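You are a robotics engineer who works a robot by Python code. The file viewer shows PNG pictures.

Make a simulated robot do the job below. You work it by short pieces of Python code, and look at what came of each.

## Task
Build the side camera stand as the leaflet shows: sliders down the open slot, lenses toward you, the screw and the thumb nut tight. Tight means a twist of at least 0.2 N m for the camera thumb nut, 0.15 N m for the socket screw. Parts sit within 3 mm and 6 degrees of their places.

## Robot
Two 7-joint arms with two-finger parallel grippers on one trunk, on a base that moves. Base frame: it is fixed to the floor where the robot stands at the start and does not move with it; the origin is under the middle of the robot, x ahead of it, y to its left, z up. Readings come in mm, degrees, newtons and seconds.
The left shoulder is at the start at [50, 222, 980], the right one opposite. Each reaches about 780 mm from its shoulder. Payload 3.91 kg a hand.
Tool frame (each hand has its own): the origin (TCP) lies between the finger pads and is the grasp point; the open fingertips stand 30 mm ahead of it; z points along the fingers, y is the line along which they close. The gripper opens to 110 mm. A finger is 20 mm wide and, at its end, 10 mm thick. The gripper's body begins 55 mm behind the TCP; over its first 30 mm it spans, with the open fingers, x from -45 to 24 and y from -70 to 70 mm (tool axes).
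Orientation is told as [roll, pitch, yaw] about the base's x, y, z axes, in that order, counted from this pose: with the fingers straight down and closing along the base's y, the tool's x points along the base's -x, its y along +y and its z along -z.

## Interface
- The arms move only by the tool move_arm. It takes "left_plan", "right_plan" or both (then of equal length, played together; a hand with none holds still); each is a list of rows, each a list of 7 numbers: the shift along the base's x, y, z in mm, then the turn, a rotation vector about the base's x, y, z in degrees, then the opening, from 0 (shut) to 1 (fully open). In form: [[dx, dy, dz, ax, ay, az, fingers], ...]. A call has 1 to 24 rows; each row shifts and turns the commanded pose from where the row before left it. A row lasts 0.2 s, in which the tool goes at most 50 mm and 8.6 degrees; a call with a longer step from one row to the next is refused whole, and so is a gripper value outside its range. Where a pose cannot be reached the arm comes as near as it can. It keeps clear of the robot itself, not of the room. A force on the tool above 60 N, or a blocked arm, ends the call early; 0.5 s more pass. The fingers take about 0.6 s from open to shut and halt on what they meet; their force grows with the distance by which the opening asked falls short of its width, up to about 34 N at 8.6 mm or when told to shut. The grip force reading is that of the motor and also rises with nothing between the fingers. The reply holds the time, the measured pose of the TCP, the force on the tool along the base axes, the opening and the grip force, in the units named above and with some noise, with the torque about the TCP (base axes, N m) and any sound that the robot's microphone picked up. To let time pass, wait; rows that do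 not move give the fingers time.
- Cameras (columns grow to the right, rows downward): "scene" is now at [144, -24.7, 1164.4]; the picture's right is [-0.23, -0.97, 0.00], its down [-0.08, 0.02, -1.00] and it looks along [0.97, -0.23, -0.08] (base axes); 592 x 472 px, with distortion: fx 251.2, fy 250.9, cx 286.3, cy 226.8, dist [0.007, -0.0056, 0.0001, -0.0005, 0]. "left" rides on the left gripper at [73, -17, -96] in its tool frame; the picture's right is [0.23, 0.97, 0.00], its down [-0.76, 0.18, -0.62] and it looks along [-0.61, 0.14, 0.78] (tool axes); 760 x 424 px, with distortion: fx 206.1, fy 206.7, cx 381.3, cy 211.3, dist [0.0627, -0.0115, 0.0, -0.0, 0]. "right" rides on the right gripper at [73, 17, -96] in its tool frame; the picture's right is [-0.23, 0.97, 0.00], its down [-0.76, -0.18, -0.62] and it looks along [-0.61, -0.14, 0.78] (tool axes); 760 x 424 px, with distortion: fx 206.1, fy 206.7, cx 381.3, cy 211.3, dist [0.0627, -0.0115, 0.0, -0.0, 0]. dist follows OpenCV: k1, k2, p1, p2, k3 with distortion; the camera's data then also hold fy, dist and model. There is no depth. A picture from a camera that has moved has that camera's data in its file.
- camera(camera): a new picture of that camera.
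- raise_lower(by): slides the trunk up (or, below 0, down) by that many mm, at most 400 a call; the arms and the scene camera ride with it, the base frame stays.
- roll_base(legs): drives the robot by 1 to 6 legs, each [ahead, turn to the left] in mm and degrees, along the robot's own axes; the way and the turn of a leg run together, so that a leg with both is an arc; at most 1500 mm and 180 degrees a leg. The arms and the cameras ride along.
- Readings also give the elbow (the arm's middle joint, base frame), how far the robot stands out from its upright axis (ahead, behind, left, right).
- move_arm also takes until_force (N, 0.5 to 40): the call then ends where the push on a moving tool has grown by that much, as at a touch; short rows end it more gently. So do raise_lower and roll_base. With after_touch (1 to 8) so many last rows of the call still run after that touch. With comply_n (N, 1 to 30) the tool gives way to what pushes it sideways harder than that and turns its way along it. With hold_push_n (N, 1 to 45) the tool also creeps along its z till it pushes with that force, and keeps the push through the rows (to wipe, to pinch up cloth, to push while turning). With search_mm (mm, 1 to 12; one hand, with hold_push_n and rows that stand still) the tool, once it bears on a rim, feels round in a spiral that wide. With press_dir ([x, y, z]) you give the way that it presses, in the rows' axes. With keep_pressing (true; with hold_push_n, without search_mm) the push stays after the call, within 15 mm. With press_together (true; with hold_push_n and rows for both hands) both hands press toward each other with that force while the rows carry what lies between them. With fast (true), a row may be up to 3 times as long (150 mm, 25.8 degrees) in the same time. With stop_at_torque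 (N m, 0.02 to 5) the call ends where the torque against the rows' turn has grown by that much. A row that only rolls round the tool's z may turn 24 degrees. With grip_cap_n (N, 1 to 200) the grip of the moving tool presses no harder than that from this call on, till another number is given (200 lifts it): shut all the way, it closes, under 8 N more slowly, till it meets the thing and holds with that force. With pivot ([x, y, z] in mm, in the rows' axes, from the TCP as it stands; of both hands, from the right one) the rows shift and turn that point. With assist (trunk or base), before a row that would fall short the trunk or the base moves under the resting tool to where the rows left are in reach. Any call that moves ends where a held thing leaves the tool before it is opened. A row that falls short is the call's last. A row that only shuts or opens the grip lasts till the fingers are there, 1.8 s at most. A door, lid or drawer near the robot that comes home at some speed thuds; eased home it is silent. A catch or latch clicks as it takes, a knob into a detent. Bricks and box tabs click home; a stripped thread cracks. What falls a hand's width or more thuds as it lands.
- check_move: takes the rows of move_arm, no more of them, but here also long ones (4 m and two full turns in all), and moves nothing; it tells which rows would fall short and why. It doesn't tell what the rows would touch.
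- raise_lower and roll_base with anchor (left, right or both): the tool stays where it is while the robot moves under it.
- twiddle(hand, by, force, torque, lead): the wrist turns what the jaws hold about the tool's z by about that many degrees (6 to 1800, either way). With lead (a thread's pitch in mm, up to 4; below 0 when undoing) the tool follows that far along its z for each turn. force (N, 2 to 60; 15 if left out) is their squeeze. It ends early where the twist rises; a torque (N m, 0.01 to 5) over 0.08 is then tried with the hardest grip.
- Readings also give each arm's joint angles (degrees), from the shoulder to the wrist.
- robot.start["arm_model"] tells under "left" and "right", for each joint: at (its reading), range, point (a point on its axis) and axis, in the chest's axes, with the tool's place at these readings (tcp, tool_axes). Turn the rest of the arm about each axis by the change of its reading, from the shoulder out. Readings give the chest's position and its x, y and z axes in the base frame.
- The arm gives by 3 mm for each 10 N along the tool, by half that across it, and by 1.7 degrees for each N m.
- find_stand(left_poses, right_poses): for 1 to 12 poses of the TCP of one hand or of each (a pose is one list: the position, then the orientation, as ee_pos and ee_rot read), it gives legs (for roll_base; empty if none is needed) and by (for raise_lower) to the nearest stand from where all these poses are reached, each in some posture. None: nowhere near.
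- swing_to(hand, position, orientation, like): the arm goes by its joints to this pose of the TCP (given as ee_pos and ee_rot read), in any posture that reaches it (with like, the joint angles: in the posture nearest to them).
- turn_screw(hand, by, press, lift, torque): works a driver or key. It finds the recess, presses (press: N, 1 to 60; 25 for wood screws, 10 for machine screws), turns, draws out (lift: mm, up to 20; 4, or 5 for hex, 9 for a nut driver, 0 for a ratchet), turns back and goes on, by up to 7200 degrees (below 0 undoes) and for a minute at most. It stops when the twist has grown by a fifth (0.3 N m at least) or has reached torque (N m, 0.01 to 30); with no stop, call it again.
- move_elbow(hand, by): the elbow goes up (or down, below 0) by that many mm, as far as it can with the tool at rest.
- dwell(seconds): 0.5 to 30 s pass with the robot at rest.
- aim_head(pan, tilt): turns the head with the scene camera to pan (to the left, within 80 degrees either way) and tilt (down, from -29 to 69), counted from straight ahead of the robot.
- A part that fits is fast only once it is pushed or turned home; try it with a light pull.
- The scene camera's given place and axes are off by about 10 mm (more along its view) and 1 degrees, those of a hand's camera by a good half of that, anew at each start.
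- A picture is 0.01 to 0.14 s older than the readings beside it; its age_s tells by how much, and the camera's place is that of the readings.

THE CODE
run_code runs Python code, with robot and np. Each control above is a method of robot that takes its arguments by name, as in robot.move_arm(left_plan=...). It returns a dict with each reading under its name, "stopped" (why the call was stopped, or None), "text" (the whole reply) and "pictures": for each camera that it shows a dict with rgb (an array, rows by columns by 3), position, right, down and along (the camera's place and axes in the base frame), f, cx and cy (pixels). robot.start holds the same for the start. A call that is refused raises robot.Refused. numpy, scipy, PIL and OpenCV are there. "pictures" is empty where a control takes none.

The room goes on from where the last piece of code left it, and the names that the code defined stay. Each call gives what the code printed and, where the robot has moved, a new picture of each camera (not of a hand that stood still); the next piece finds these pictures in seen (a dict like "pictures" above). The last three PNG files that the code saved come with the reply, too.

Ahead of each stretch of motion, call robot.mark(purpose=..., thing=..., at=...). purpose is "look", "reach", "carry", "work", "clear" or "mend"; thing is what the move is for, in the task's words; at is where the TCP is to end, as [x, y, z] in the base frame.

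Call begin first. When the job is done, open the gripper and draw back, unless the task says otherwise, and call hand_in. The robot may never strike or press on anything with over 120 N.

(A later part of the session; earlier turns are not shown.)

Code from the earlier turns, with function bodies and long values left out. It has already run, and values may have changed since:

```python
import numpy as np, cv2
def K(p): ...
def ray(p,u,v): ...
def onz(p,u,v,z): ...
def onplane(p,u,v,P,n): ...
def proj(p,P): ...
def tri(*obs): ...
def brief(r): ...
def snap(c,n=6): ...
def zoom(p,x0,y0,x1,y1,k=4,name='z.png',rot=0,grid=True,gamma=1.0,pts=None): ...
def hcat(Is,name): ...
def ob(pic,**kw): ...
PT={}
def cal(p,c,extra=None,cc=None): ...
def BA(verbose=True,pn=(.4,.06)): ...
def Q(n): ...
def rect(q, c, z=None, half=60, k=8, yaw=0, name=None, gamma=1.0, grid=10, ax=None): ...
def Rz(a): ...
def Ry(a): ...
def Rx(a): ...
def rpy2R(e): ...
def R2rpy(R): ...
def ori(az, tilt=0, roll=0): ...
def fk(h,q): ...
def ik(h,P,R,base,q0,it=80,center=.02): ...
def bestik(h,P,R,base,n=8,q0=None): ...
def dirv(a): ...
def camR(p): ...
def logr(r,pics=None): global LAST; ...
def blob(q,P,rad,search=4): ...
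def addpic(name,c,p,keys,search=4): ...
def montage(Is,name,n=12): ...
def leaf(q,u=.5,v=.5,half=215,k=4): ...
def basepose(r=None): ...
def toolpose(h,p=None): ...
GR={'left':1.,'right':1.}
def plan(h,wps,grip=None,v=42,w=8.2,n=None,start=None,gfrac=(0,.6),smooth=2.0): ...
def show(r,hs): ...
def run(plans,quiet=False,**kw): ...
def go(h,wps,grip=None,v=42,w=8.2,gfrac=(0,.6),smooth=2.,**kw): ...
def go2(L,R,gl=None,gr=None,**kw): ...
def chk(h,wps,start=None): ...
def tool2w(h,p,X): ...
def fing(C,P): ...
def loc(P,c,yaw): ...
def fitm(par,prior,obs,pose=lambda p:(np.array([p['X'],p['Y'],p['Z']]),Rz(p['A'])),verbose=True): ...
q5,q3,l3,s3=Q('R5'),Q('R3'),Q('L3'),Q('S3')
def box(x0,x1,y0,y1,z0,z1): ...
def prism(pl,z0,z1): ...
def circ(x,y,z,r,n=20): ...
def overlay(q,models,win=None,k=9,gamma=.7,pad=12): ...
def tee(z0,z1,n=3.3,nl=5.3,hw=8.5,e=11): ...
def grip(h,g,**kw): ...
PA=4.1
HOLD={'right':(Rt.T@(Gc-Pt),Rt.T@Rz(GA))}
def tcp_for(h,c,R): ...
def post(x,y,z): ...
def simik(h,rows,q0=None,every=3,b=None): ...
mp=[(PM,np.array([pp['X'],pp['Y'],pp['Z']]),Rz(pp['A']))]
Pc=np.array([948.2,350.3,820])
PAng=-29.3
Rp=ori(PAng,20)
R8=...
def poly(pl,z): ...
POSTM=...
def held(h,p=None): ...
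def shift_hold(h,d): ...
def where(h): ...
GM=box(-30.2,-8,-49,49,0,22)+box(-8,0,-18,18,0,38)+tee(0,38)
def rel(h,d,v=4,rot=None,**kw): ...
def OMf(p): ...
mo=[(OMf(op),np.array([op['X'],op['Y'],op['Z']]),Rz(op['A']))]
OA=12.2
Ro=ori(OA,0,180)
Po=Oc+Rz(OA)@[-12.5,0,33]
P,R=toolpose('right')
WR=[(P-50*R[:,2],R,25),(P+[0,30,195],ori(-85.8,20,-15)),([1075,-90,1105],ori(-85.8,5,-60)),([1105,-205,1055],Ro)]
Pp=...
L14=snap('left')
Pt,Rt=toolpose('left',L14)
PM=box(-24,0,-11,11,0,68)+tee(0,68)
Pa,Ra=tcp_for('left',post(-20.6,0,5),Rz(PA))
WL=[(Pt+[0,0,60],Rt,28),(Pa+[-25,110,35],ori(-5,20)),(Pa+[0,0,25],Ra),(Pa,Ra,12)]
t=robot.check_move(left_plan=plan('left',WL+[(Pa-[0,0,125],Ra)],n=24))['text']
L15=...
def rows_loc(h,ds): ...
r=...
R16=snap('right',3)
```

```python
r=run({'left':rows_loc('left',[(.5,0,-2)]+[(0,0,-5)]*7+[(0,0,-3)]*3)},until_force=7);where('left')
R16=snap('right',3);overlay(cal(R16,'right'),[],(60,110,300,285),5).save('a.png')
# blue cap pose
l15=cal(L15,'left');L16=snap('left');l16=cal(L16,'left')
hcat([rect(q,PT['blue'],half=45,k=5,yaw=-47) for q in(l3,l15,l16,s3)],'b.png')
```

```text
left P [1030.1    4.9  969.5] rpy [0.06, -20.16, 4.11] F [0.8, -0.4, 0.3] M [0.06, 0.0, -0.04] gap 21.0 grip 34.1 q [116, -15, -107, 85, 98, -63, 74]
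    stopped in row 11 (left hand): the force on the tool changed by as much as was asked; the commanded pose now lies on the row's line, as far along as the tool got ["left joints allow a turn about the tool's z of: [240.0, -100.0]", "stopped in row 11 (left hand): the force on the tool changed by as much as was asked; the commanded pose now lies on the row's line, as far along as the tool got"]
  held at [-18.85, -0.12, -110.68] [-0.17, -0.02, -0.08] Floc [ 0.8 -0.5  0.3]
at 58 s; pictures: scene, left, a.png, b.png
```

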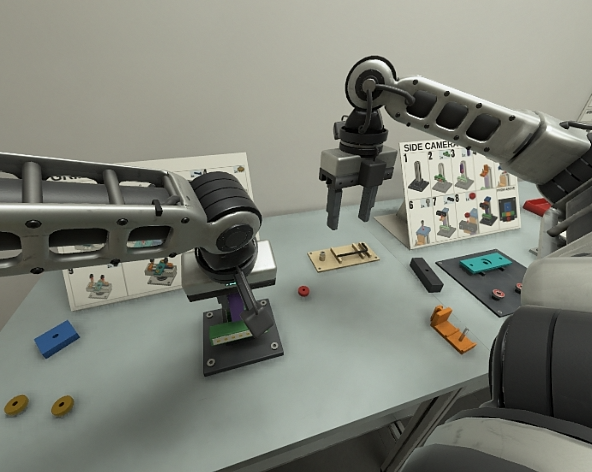

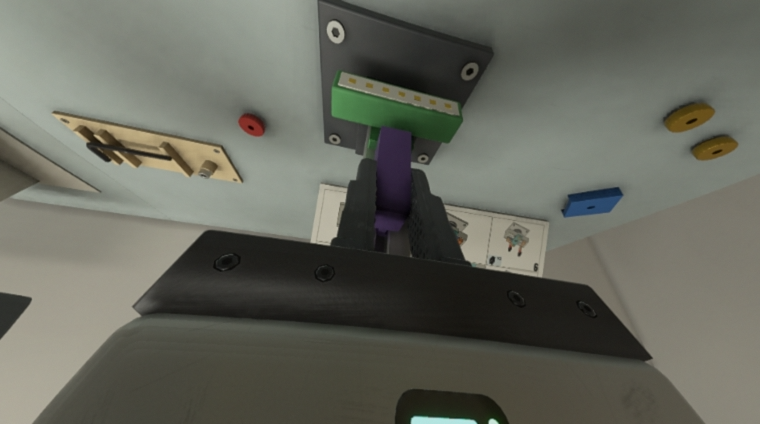

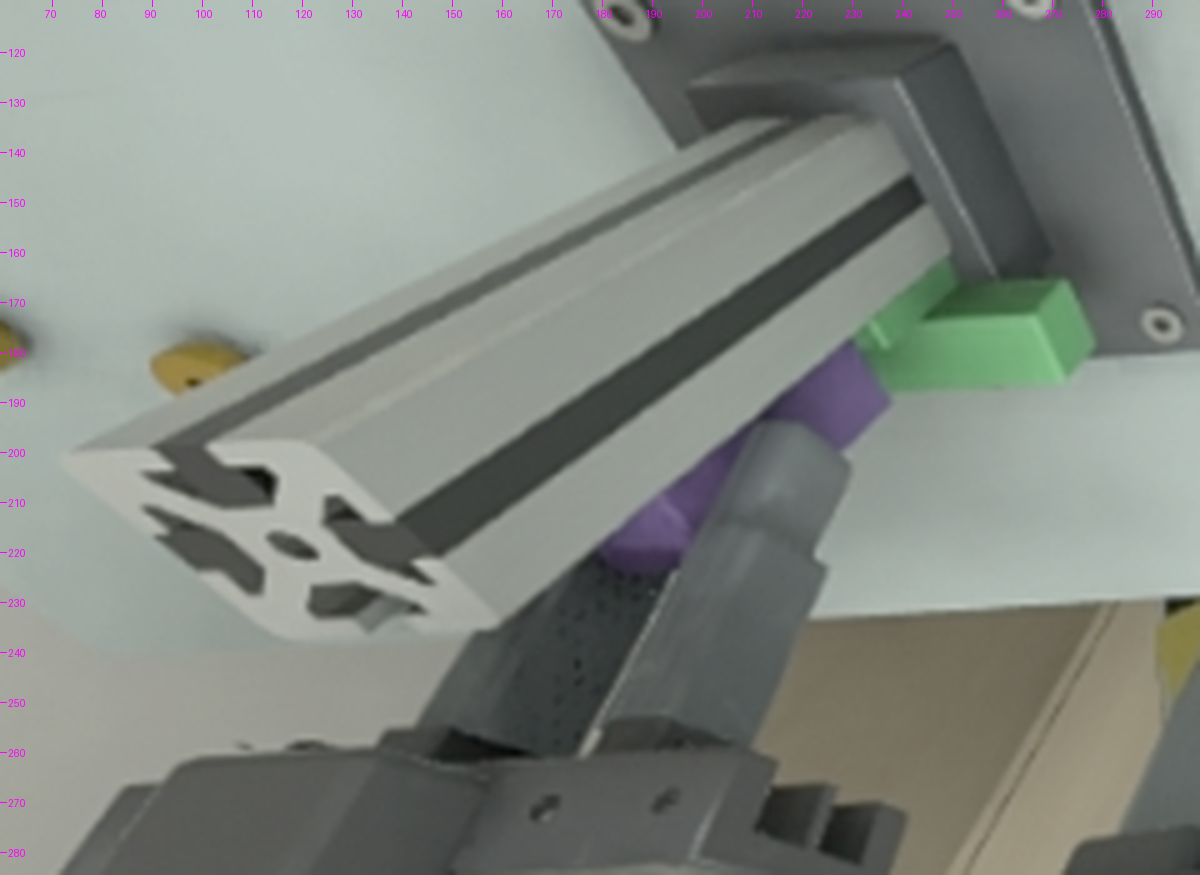

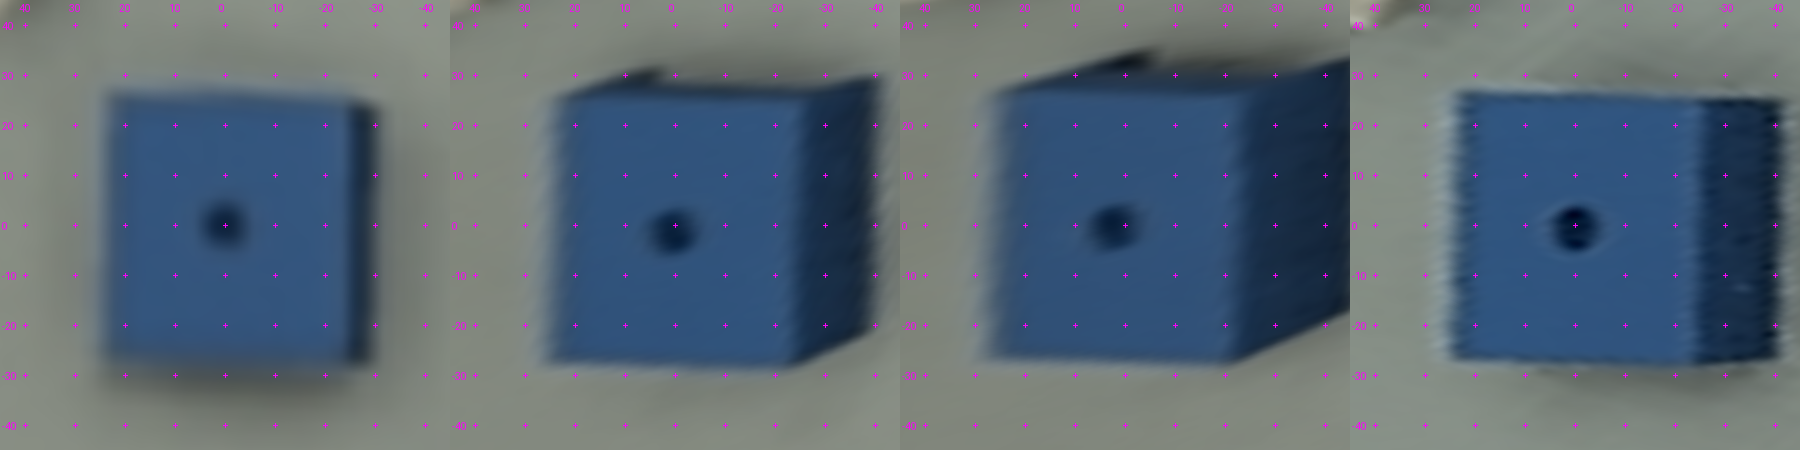

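```python
BAng=-48.;Rb=ori(BAng,0)
P,R=toolpose('left')
WL=[(P-60*R[:,2],R,30),([1005,110,1060],ori(-12,14)),([1040,290,990],Rb)]
t=robot.check_move(left_plan=plan('left',WL,n=24))['text'];print(t)
if t.startswith('every'):
    robot.mark(purpose="clear",thing="purple slider",at=[1040,290,990])
    r=grip('left',.33,quiet=True)
    r=go('left',WL,.66,gfrac=(.35,.9))
    R17=snap('right');S17=snap('scene')
    m=[(GM,post(-20.5,0,-152.5),Rz(PA)),(PM,post(-20.5,0,-114.5),Rz(PA)),(POSTM,PT['hole'],Rz(PA))]
    hcat([overlay(cal(R17,'right'),m,(100,130,290,250),6),overlay(cal(S17,'scene'),m,(195,235,280,360),7)],'a.png')
    robot.mark(purpose="reach",thing="orange bracket slider",at=Po.tolist())
    r=robot.roll_base(legs=[[0,-21]],anchor='left');logr(r);show(r,['left','right']);print(basepose())
    r=robot.aim_head(pan=-18,tilt=36);logr(r)
```

```text
every row is in reach
left P [1038.7  291.   988.9] rpy [-0.18, -0.02, -48.3] F [0.4, 0.1, 0.4] M [-0.01, 0.03, 0.02] gap 72.6 grip 0.0 q [105, 15, -103, 69, 107, -87, -26]
    None ["left joints allow a turn about the tool's z of: [140.0, -210.0]"]
left P [1036.6  291.5  990.8] rpy [0.28, 0.09, -48.12] F [-0.1, -0.3, -0.2] M [0.02, 0.0, 0.0] gap 72.6 grip 0.1 q [111, 49, -108, 96, 103, -88, -13]
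right P [1009.6 -369.5 1054.9] rpy [-0.31, 0.1, 171.47] F [-0.1, 0.2, 1.2] M [0.01, 0.03, 0.02] gap 57.7 grip 0.1 q [146, 84, -125, 113, -76, 107, 47]
[ 614.8  -31.  1120.     9.2]
at 67 s; pictures: scene, right, left, a.png
```

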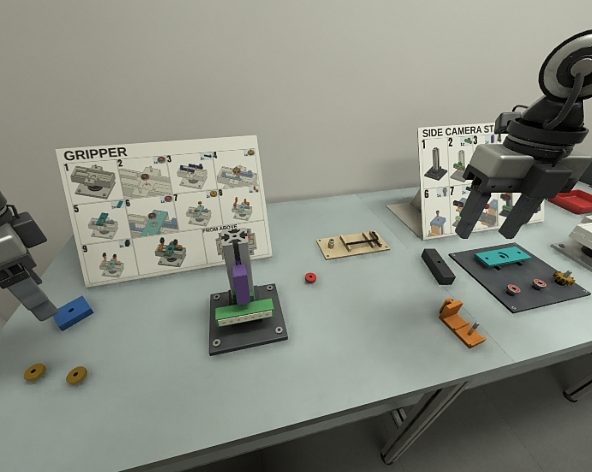

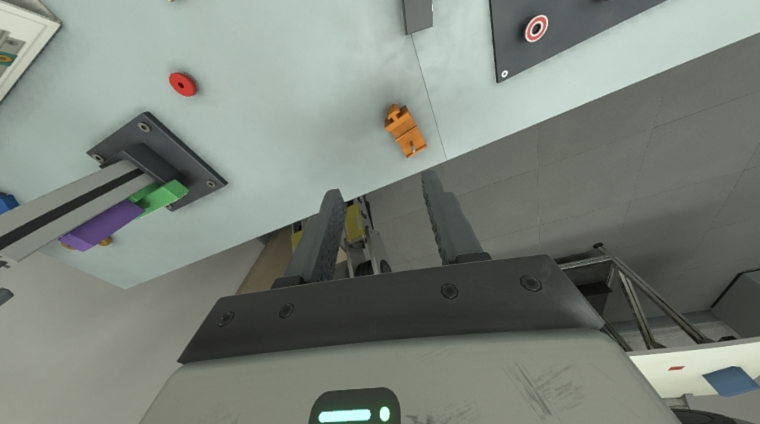

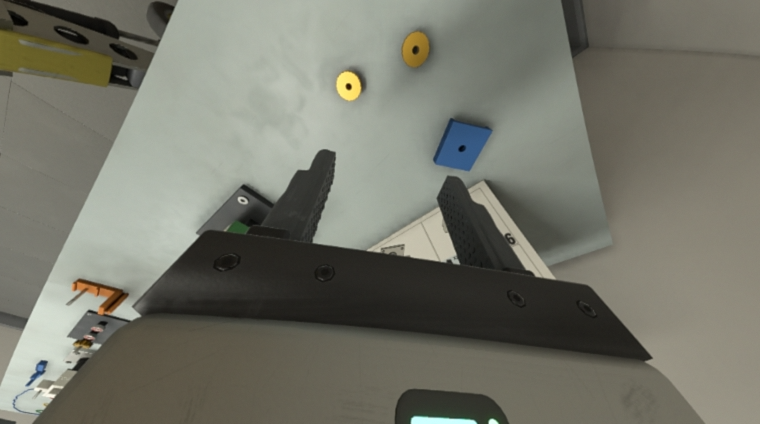

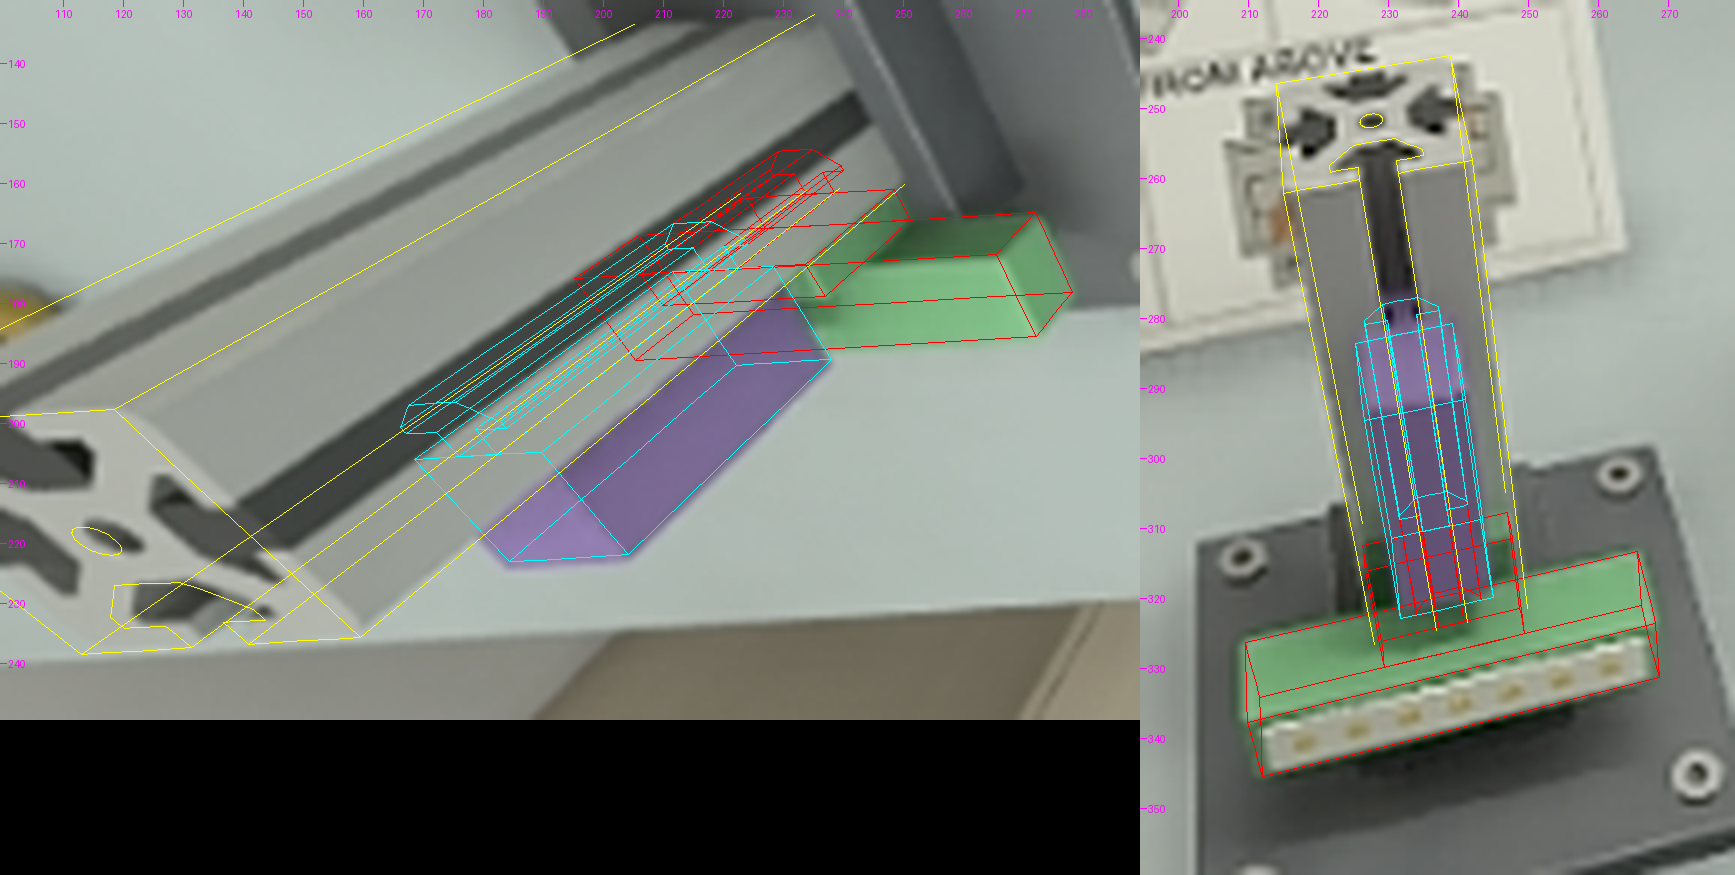

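```python
R18=snap('right');L18=snap('left');S18=snap('scene')
Is=addpic('R17','right',R17,['hole','bFR','bBR','bBL','red','cam','tFL','g1'],4)
Is+=addpic('L15','left',L15,['bFL','bBR','bBL','red','tFL','tBL','g1','g2','blue'],4)
Is+=addpic('L18','left',L18,['bFL','g1','g2','blue'],4)
Is+=addpic('R18','right',R18,['bFR','bBR','bBL','red'],4)
Is+=addpic('S18','scene',S18,['hole','bFL','bFR','bBL','bBR','g1','g2','blue','red','cam','tFL','tBL','tFR'])
montage(Is,'a.png');BA(pn=(.5,.1))
hcat([overlay(Q('R18'),mo,k=9),overlay(Q('R18'),[],(372,90,440,170),9),rect(Q('L18'),PT['blue'],half=40,k=8,yaw=-48)],'b.png')
W=[(Po+[0,0,50],Ro),(Po,Ro,18)];chk('right',W)
```

```text
S1 rms 0.22 []
S2 rms 0.13 []
R2 rms 0.16 []
L2 rms 0.15 []
S3 rms 0.15 []
R3 rms 0.11 []
L3 rms 0.08 []
R4 rms 0.09 []
R5 rms 0.21 []
R9 rms 0.13 []
R17 rms 0.15 []
L15 rms 0.14 []
L18 rms 0.13 []
R18 rms 0.13 []
S18 rms 0.17 []
scene [-12.05, -8.51, -7.69, 0.03, -0.27, -0.21] +- [1.0, 1.23, 0.83, 0.14, 0.12, 0.12]
left [-5.27, 1.14, 6.57, -0.72, -0.22, 0.44] +- [0.37, 0.43, 0.5, 0.12, 0.09, 0.08]
right [0.15, -6.83, -4.58, -0.19, 0.07, -0.33] +- [0.27, 0.31, 0.43, 0.08, 0.06, 0.06]
bBL [1109.8   67.1  834.8] +- [0.4 0.4 0.6]
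bBR [1117.9  -44.5  834.9] +- [0.4 0.4 0.6]
bFL [1008.3   59.7  834.8] +- [0.4 0.4 0.7]
bFR [1016.3  -52.   834.9] +- [0.4 0.4 0.6]
blue [1119.4  348.2  833.9] +- [0.7 0.7 0.9]
cam [1127.9 -445.8  844. ] +- [0.5 0.6 0.8]
g1 [1003.7  348.5  832.6] +- [0.6 0.6 0.8]
g2 [988.8 278.3 832.4] +- [0.6 0.5 0.7]
hole [1072.8    7.8 1015.9] +- [0.3 0.3 0.4]
mat [1170.9 -510.2  820.1] +- [1.5 1.6 1.8]
red [1137.6 -139.7  832.3] +- [0.4 0.4 0.6]
screw [1239.5 -218.1  846.4] +- [0.5 0.5 1. ]
stud [ 961.4 -398.   859.6] +- [0.7 0.9 1.2]
tBL [1270.  -195.6  824.8] +- [0.4 0.5 0.7]
tBR [1282.1 -359.8  824.3] +- [0.6 0.8 1.5]
tFL [1206.1 -200.2  825.4] +- [0.4 0.4 0.7]
tFR [1218.2 -363.6  825. ] +- [0.6 0.6 0.9]
every row is in reach
at 67 s; pictures: scene, a.png, b.png
```

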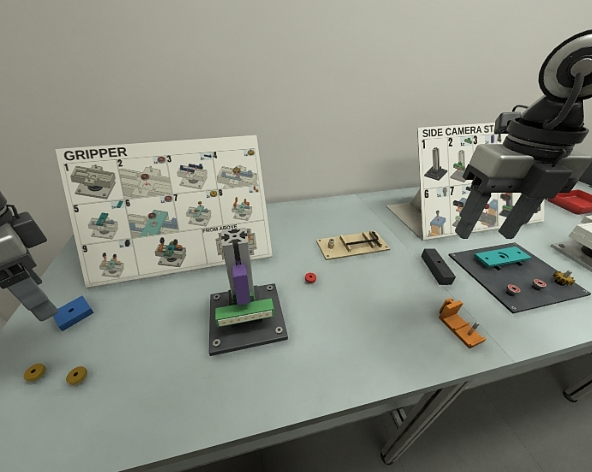

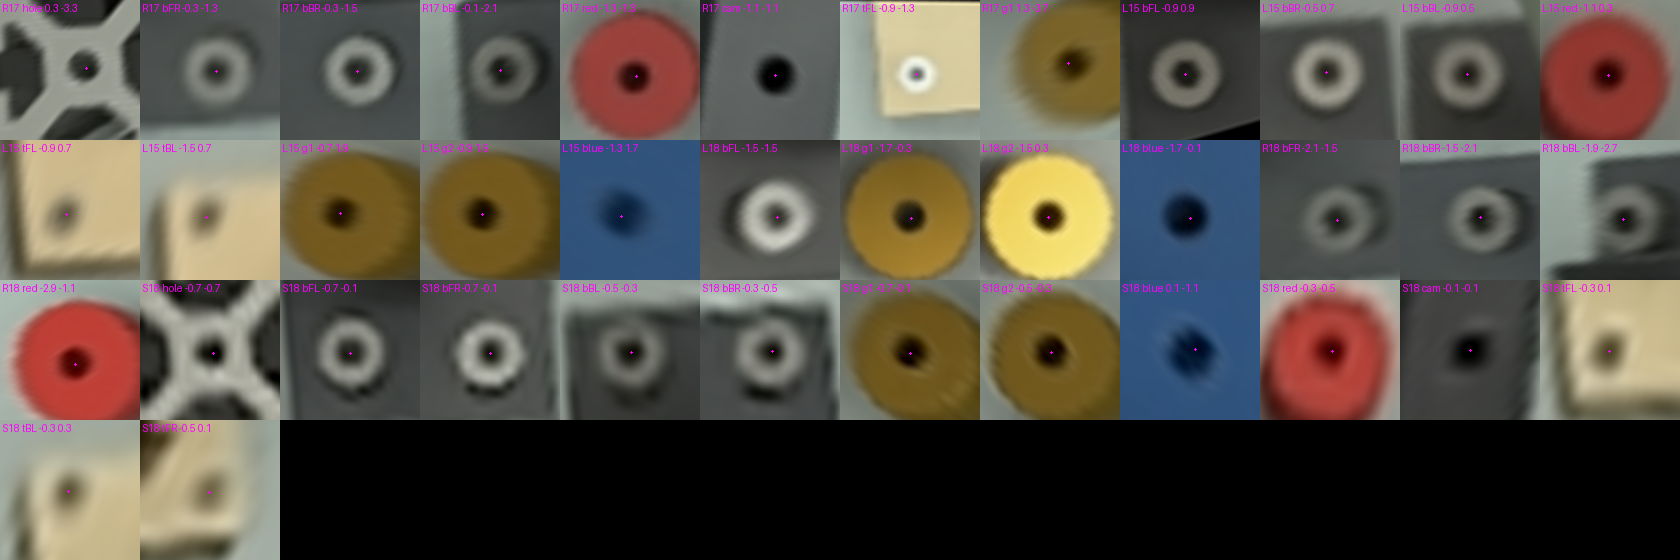

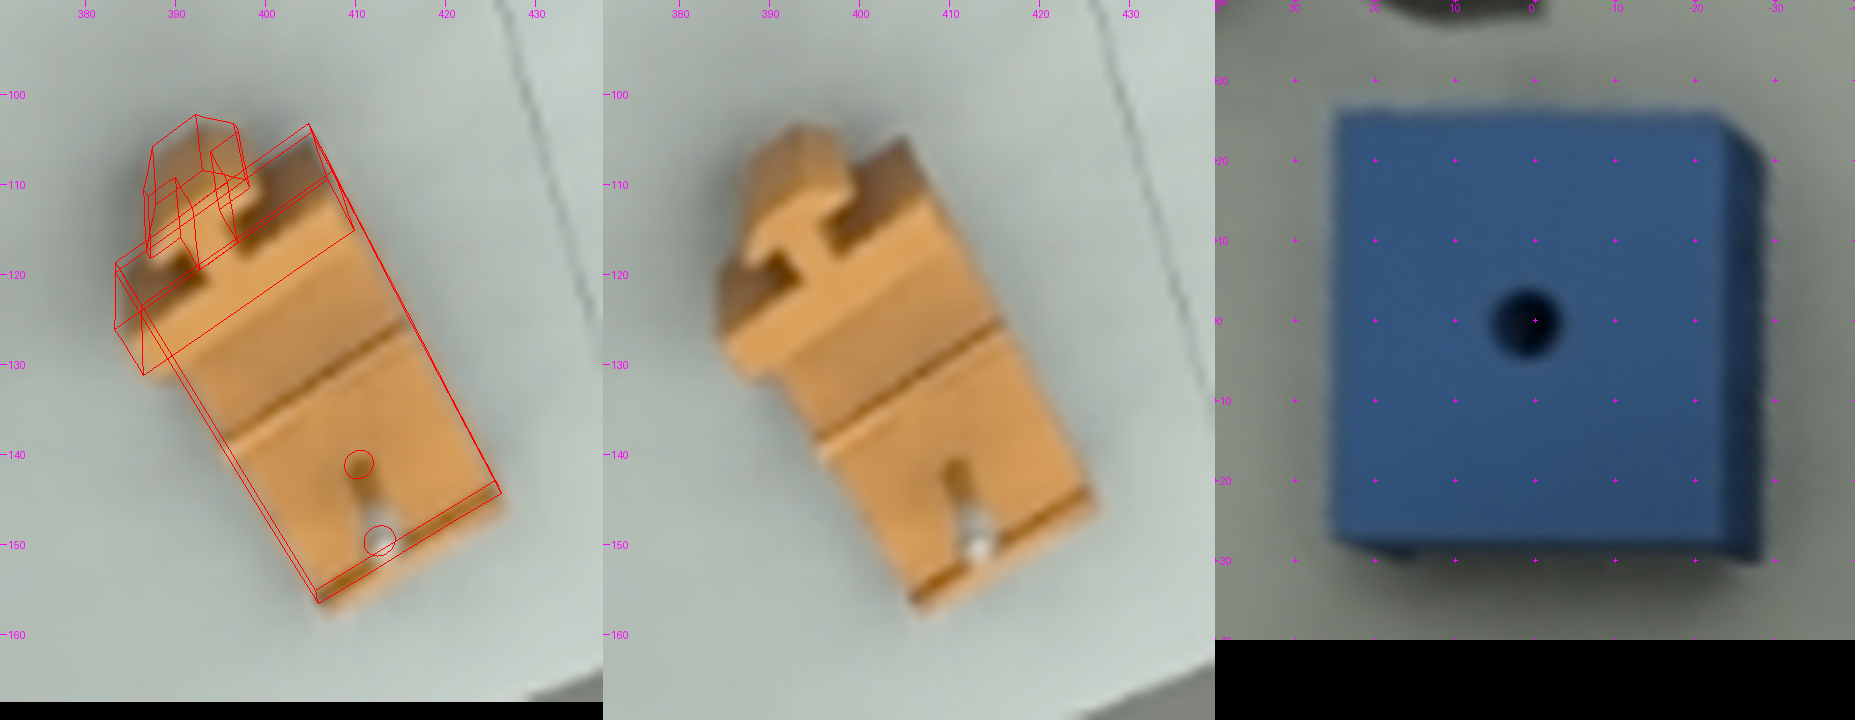

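```python
Oc=np.array([1008.6,-387.2,820]);Po=Oc+Rz(OA)@[-12.5,0,33]
robot.mark(purpose="reach",thing="orange bracket slider",at=Po.tolist())
r=go('right',[(Po+[0,0,50],Ro),(Po,Ro,15)]);print(Po)
R19=snap('right');OM=OMf(dict(t=8,W=18,H=36,L=67,S=48.7,SH=40))
hcat([overlay(cal(R19,'right'),[(OM,Oc,Rz(OA))],(325,135,440,260),8),overlay(cal(R19,'right'),[],(325,135,440,260),8)],'a.png')
```

```text
right P [ 996.9 -389.9  852.8] rpy [-0.14, -0.14, -168.1] F [-0.4, 0.4, -0.7] M [0.01, -0.01, 0.01] gap 57.7 grip 0.1 q [114, 92, -130, 117, -98, 77, 23]
    None ["right joints allow a turn about the tool's z of: [140.0, -190.0]"]
[ 996.4 -389.8  853. ]
at 69 s; pictures: scene, right, a.png
```

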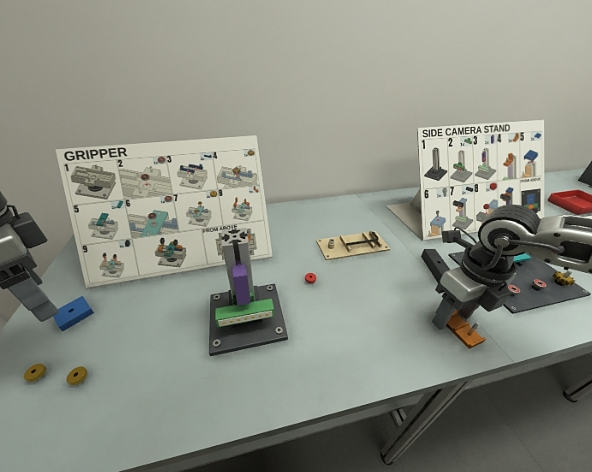

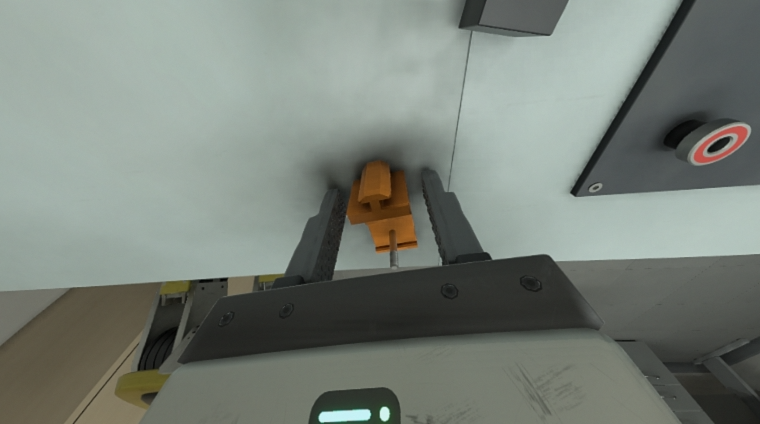

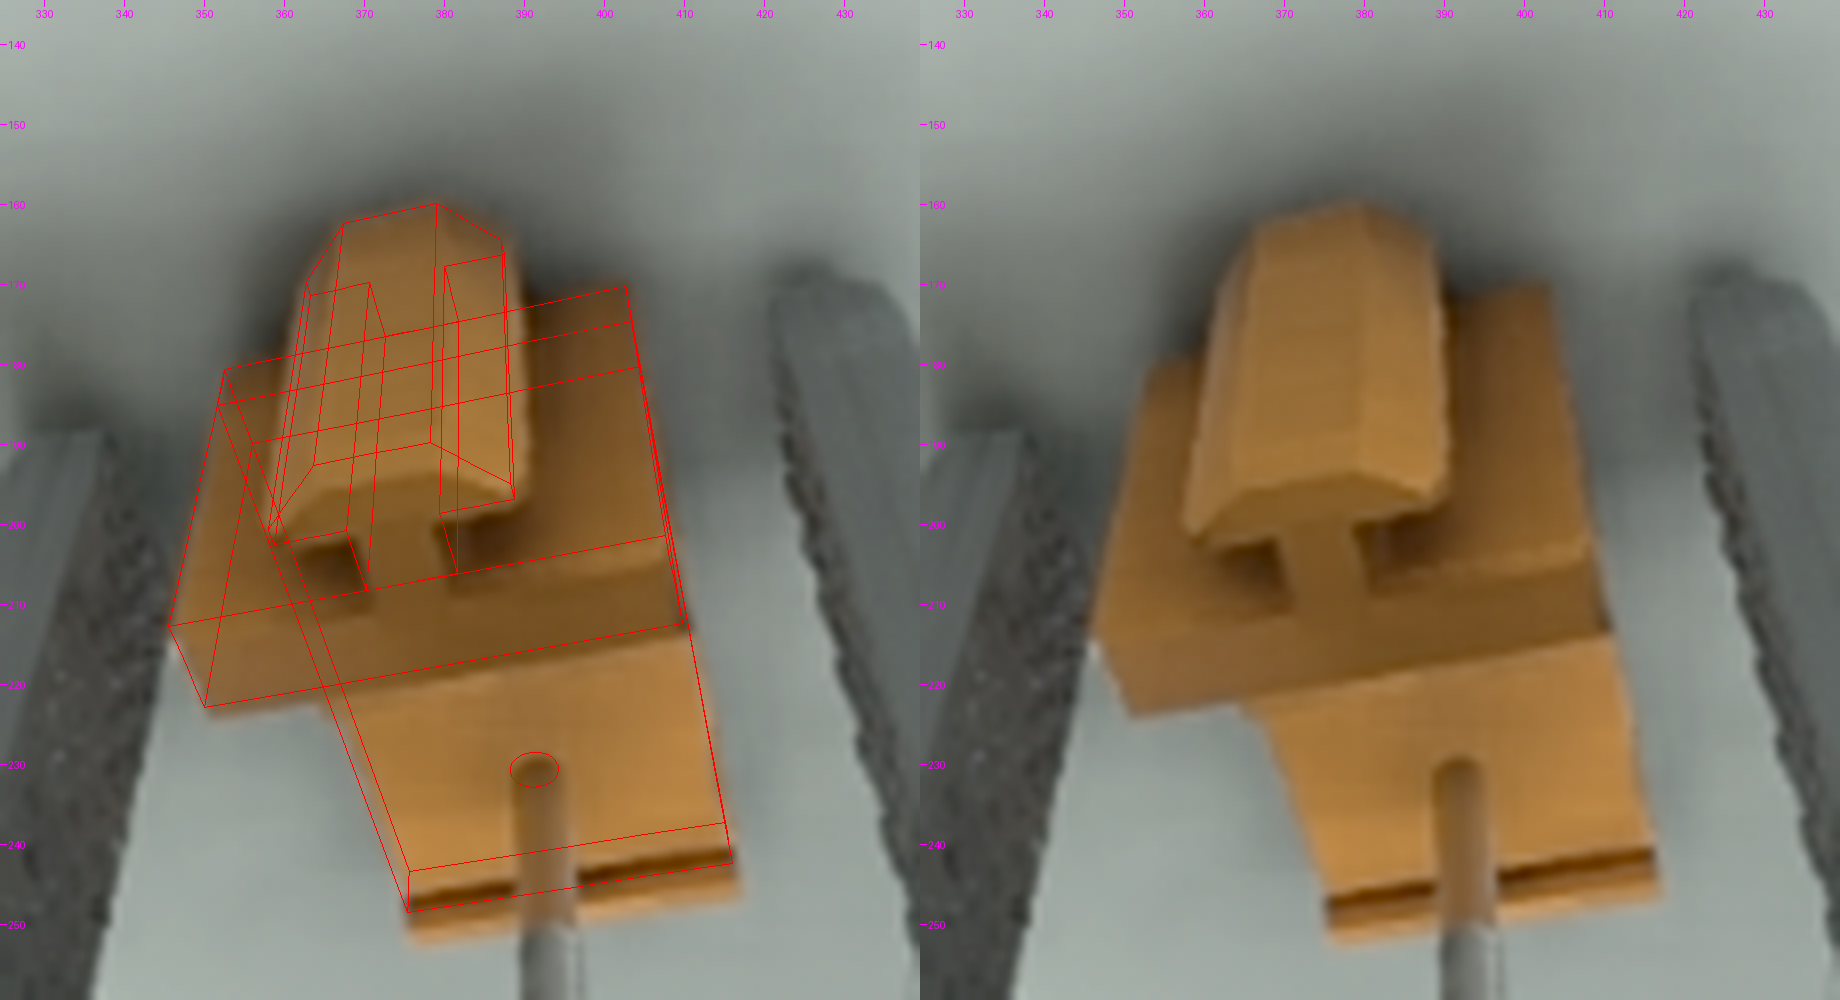

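```python
r=grip('right',0)
R20=snap('right');Pt,Rt=toolpose('right',R20)
HOLD['right']=(Rt.T@(Oc-Pt),Rt.T@Rz(OA));print(HOLD['right'][0])
OM=OMf(dict(t=8,W=18,H=38,L=67,S=48.7,SH=40))
Pa,Ra=tcp_for('right',post(-20.3,0,5),Rz(PA))
WR=[(Pt+[0,0,60],Rt,28),(Pa+[-15,-130,25],Ra),(Pa+[0,0,25],Ra),(Pa,Ra,12)]
t=robot.check_move(right_plan=plan('right',WR+[(Pa-[0,0,55],Ra)],n=24))['text'];print(t)
if t.startswith('every') and 33<r['right_finger_gap']<38:
    robot.mark(purpose="carry",thing="orange bracket slider",at=(Pa-[0,0,51]).tolist())
    r=go('right',WR);where('right')
    R21=snap('right');S21=snap('scene');c,Rh=held('right')
    m=[(OM,c,Rh),(POSTM,PT['hole'],Rz(PA))]
    hcat([overlay(cal(R21,'right'),m,(325,110,435,260),8),overlay(cal(R21,'right'),[],(325,110,435,260),8)],'o1.png')
    leaf(cal(S21,'scene'),k=3).save('o2.png')
```

```text
right P [ 995.7 -388.8  853.1] rpy [-0.14, -0.09, -167.63] F [-0.2, 0.7, -0.4] M [-0.02, 0.04, 0.01] gap 35.5 grip 34.3 q [114, 92, -130, 117, -98, 77, 23]
    None ['left_mean force: [0.0, -0.35, -0.09]', 'right_mean force: [-0.48, -0.08, 0.02]', "right joints allow a turn about the tool's z of: [140.0, -190.0]"]
[13.   1.3 33.1]
every row is in reach
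right P [1040.2    5.3 1053.3] rpy [0.17, 0.1, -175.79] F [0.1, 0.3, -0.4] M [0.0, 0.0, 0.0] gap 35.5 grip 33.7 q [117, 18, -102, 91, -64, 87, 75]
    None ["right joints allow a turn about the tool's z of: [120.0, -250.0]"]
  held at [-19.72, -1.55, 4.37] [-0.31, -0.2, -0.06] Floc [ 0.1  0.3 -0.4]
at 74 s; pictures: scene, right, o1.png, o2.png
```

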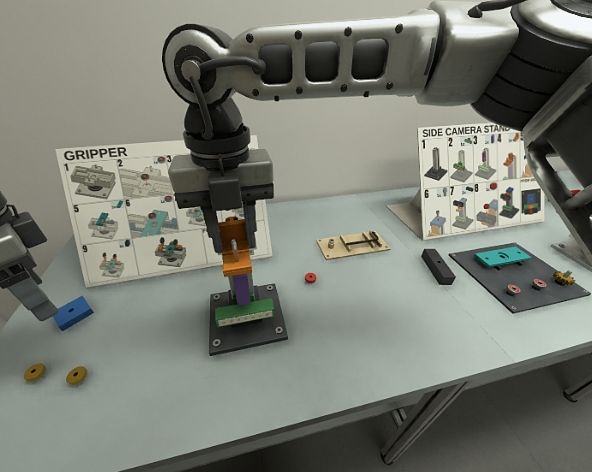

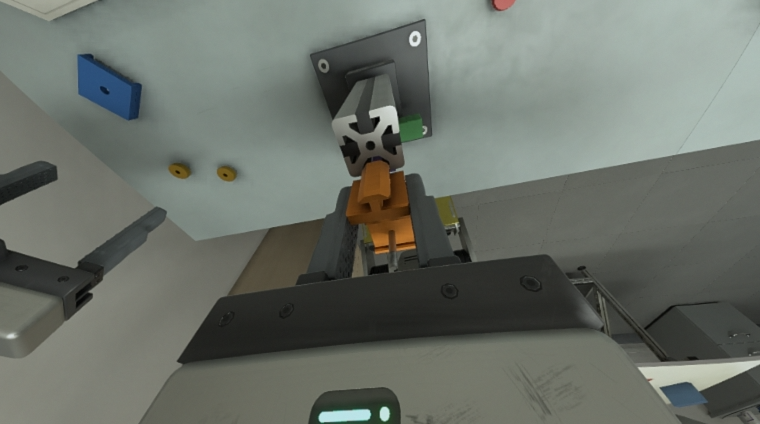

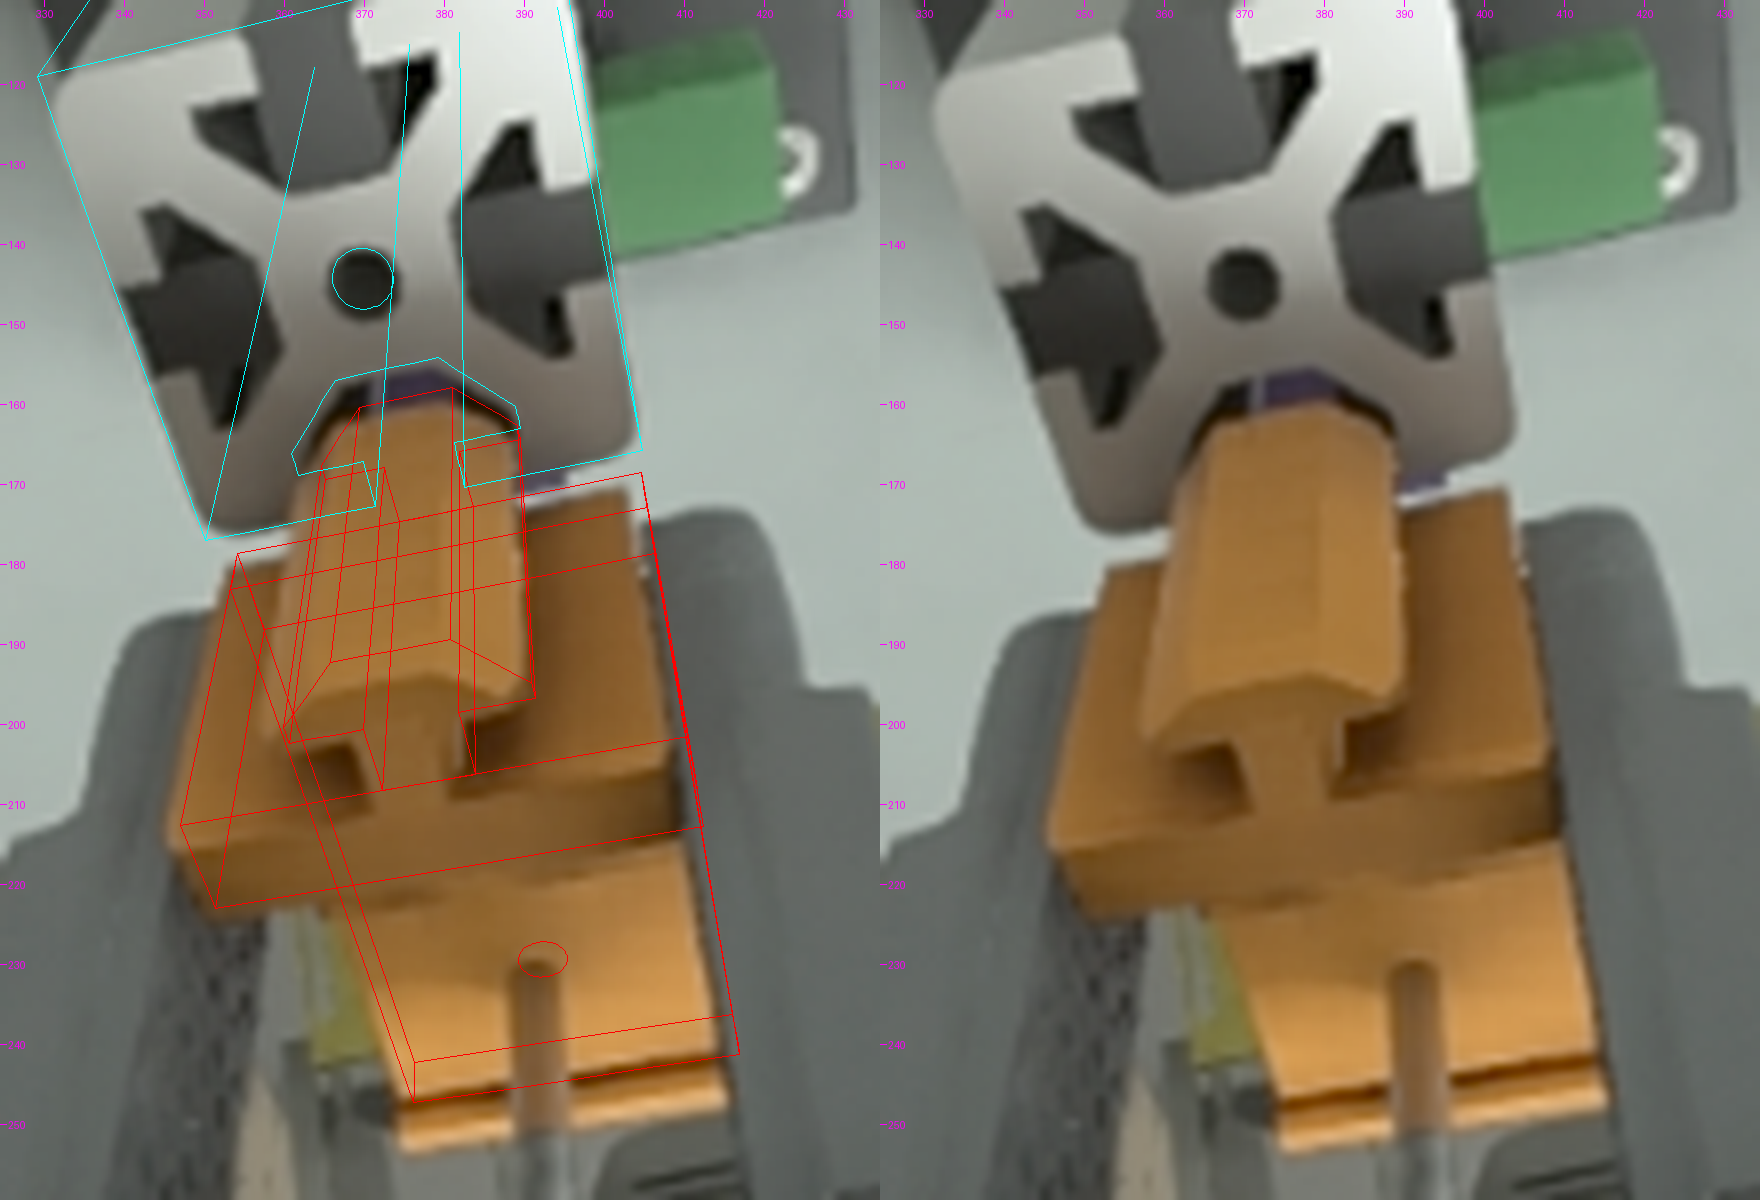

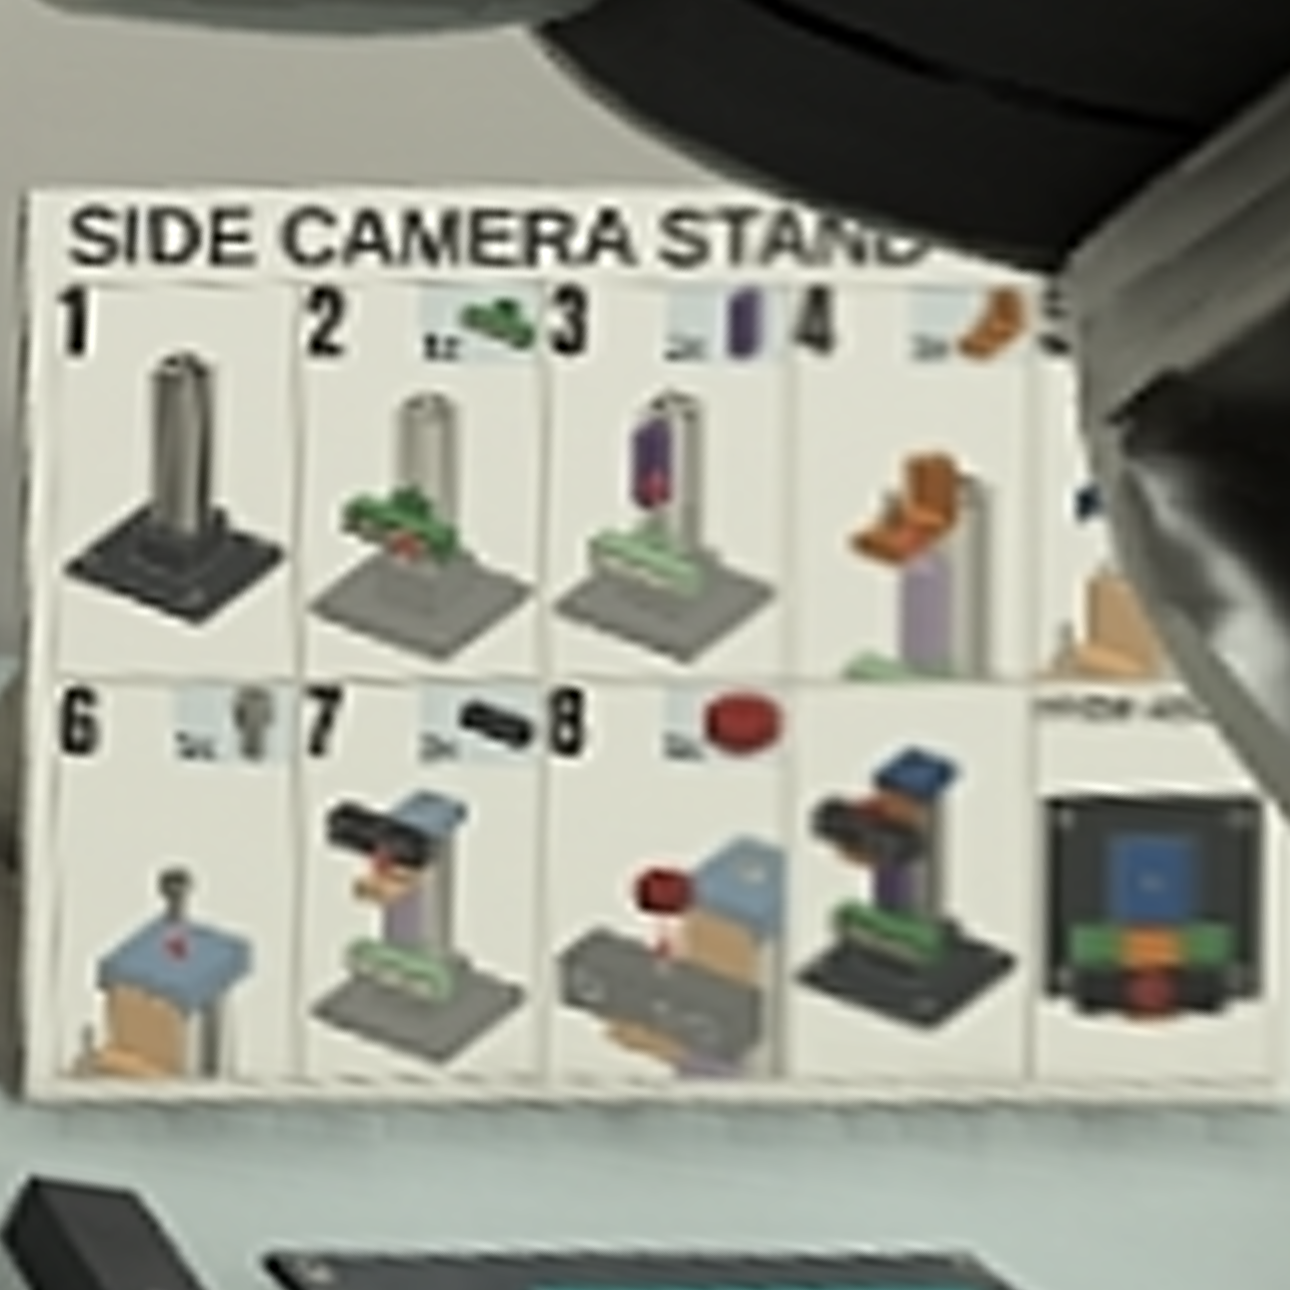

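```python
shift_hold('right',[-1.2,1.3,0])
r=run({'right':rows_loc('right',[(0,0,-1.5),(0,0,-2),(0,0,-2),(0,0,-3)]+[(0,0,-5)]*8+[(0,0,-2.5)]*3)},until_force=6);where('right')
R22=snap('right');S22=snap('scene')
m=[(OM,post(-20.5,0,-46.5),Rz(PA))]
hcat([overlay(cal(R22,'right'),m,(315,130,445,270),6),overlay(cal(S22,'scene'),m,(205,225,270,325),9)],'o3.png')
hcat([overlay(q,[(circ(0,0,0,5)+circ(0,0,-6,5),PT['screw'],np.eye(3))],k=450,pad=12) for q in(Q('R4'),cal(R8,'right'),Q('L15'),l16)],'o4.png')
```

```text
right P [1040.2    6.1 1006.6] rpy [0.04, 0.02, -175.74] F [-0.5, 1.0, 0.2] M [0.02, 0.03, 0.03] gap 35.5 grip 34.2 q [113, 18, -104, 94, -68, 82, 77]
    stopped in row 13 (right hand): the force on the tool changed by as much as was asked; the commanded pose now lies on the row's line, as far along as the tool got ["right joints allow a turn about the tool's z of: [120.0, -250.0]", "stopped in row 13 (right hand): the force on the tool changed by as much as was asked; the commanded pose now lies on the row's line, as far along as the tool got"]
  held at [-20.89, 0.65, -42.36] [-0.18, -0.11, -0.01] Floc [-0.4  1.   0.2]
at 77 s; pictures: scene, right, o3.png, o4.png
```

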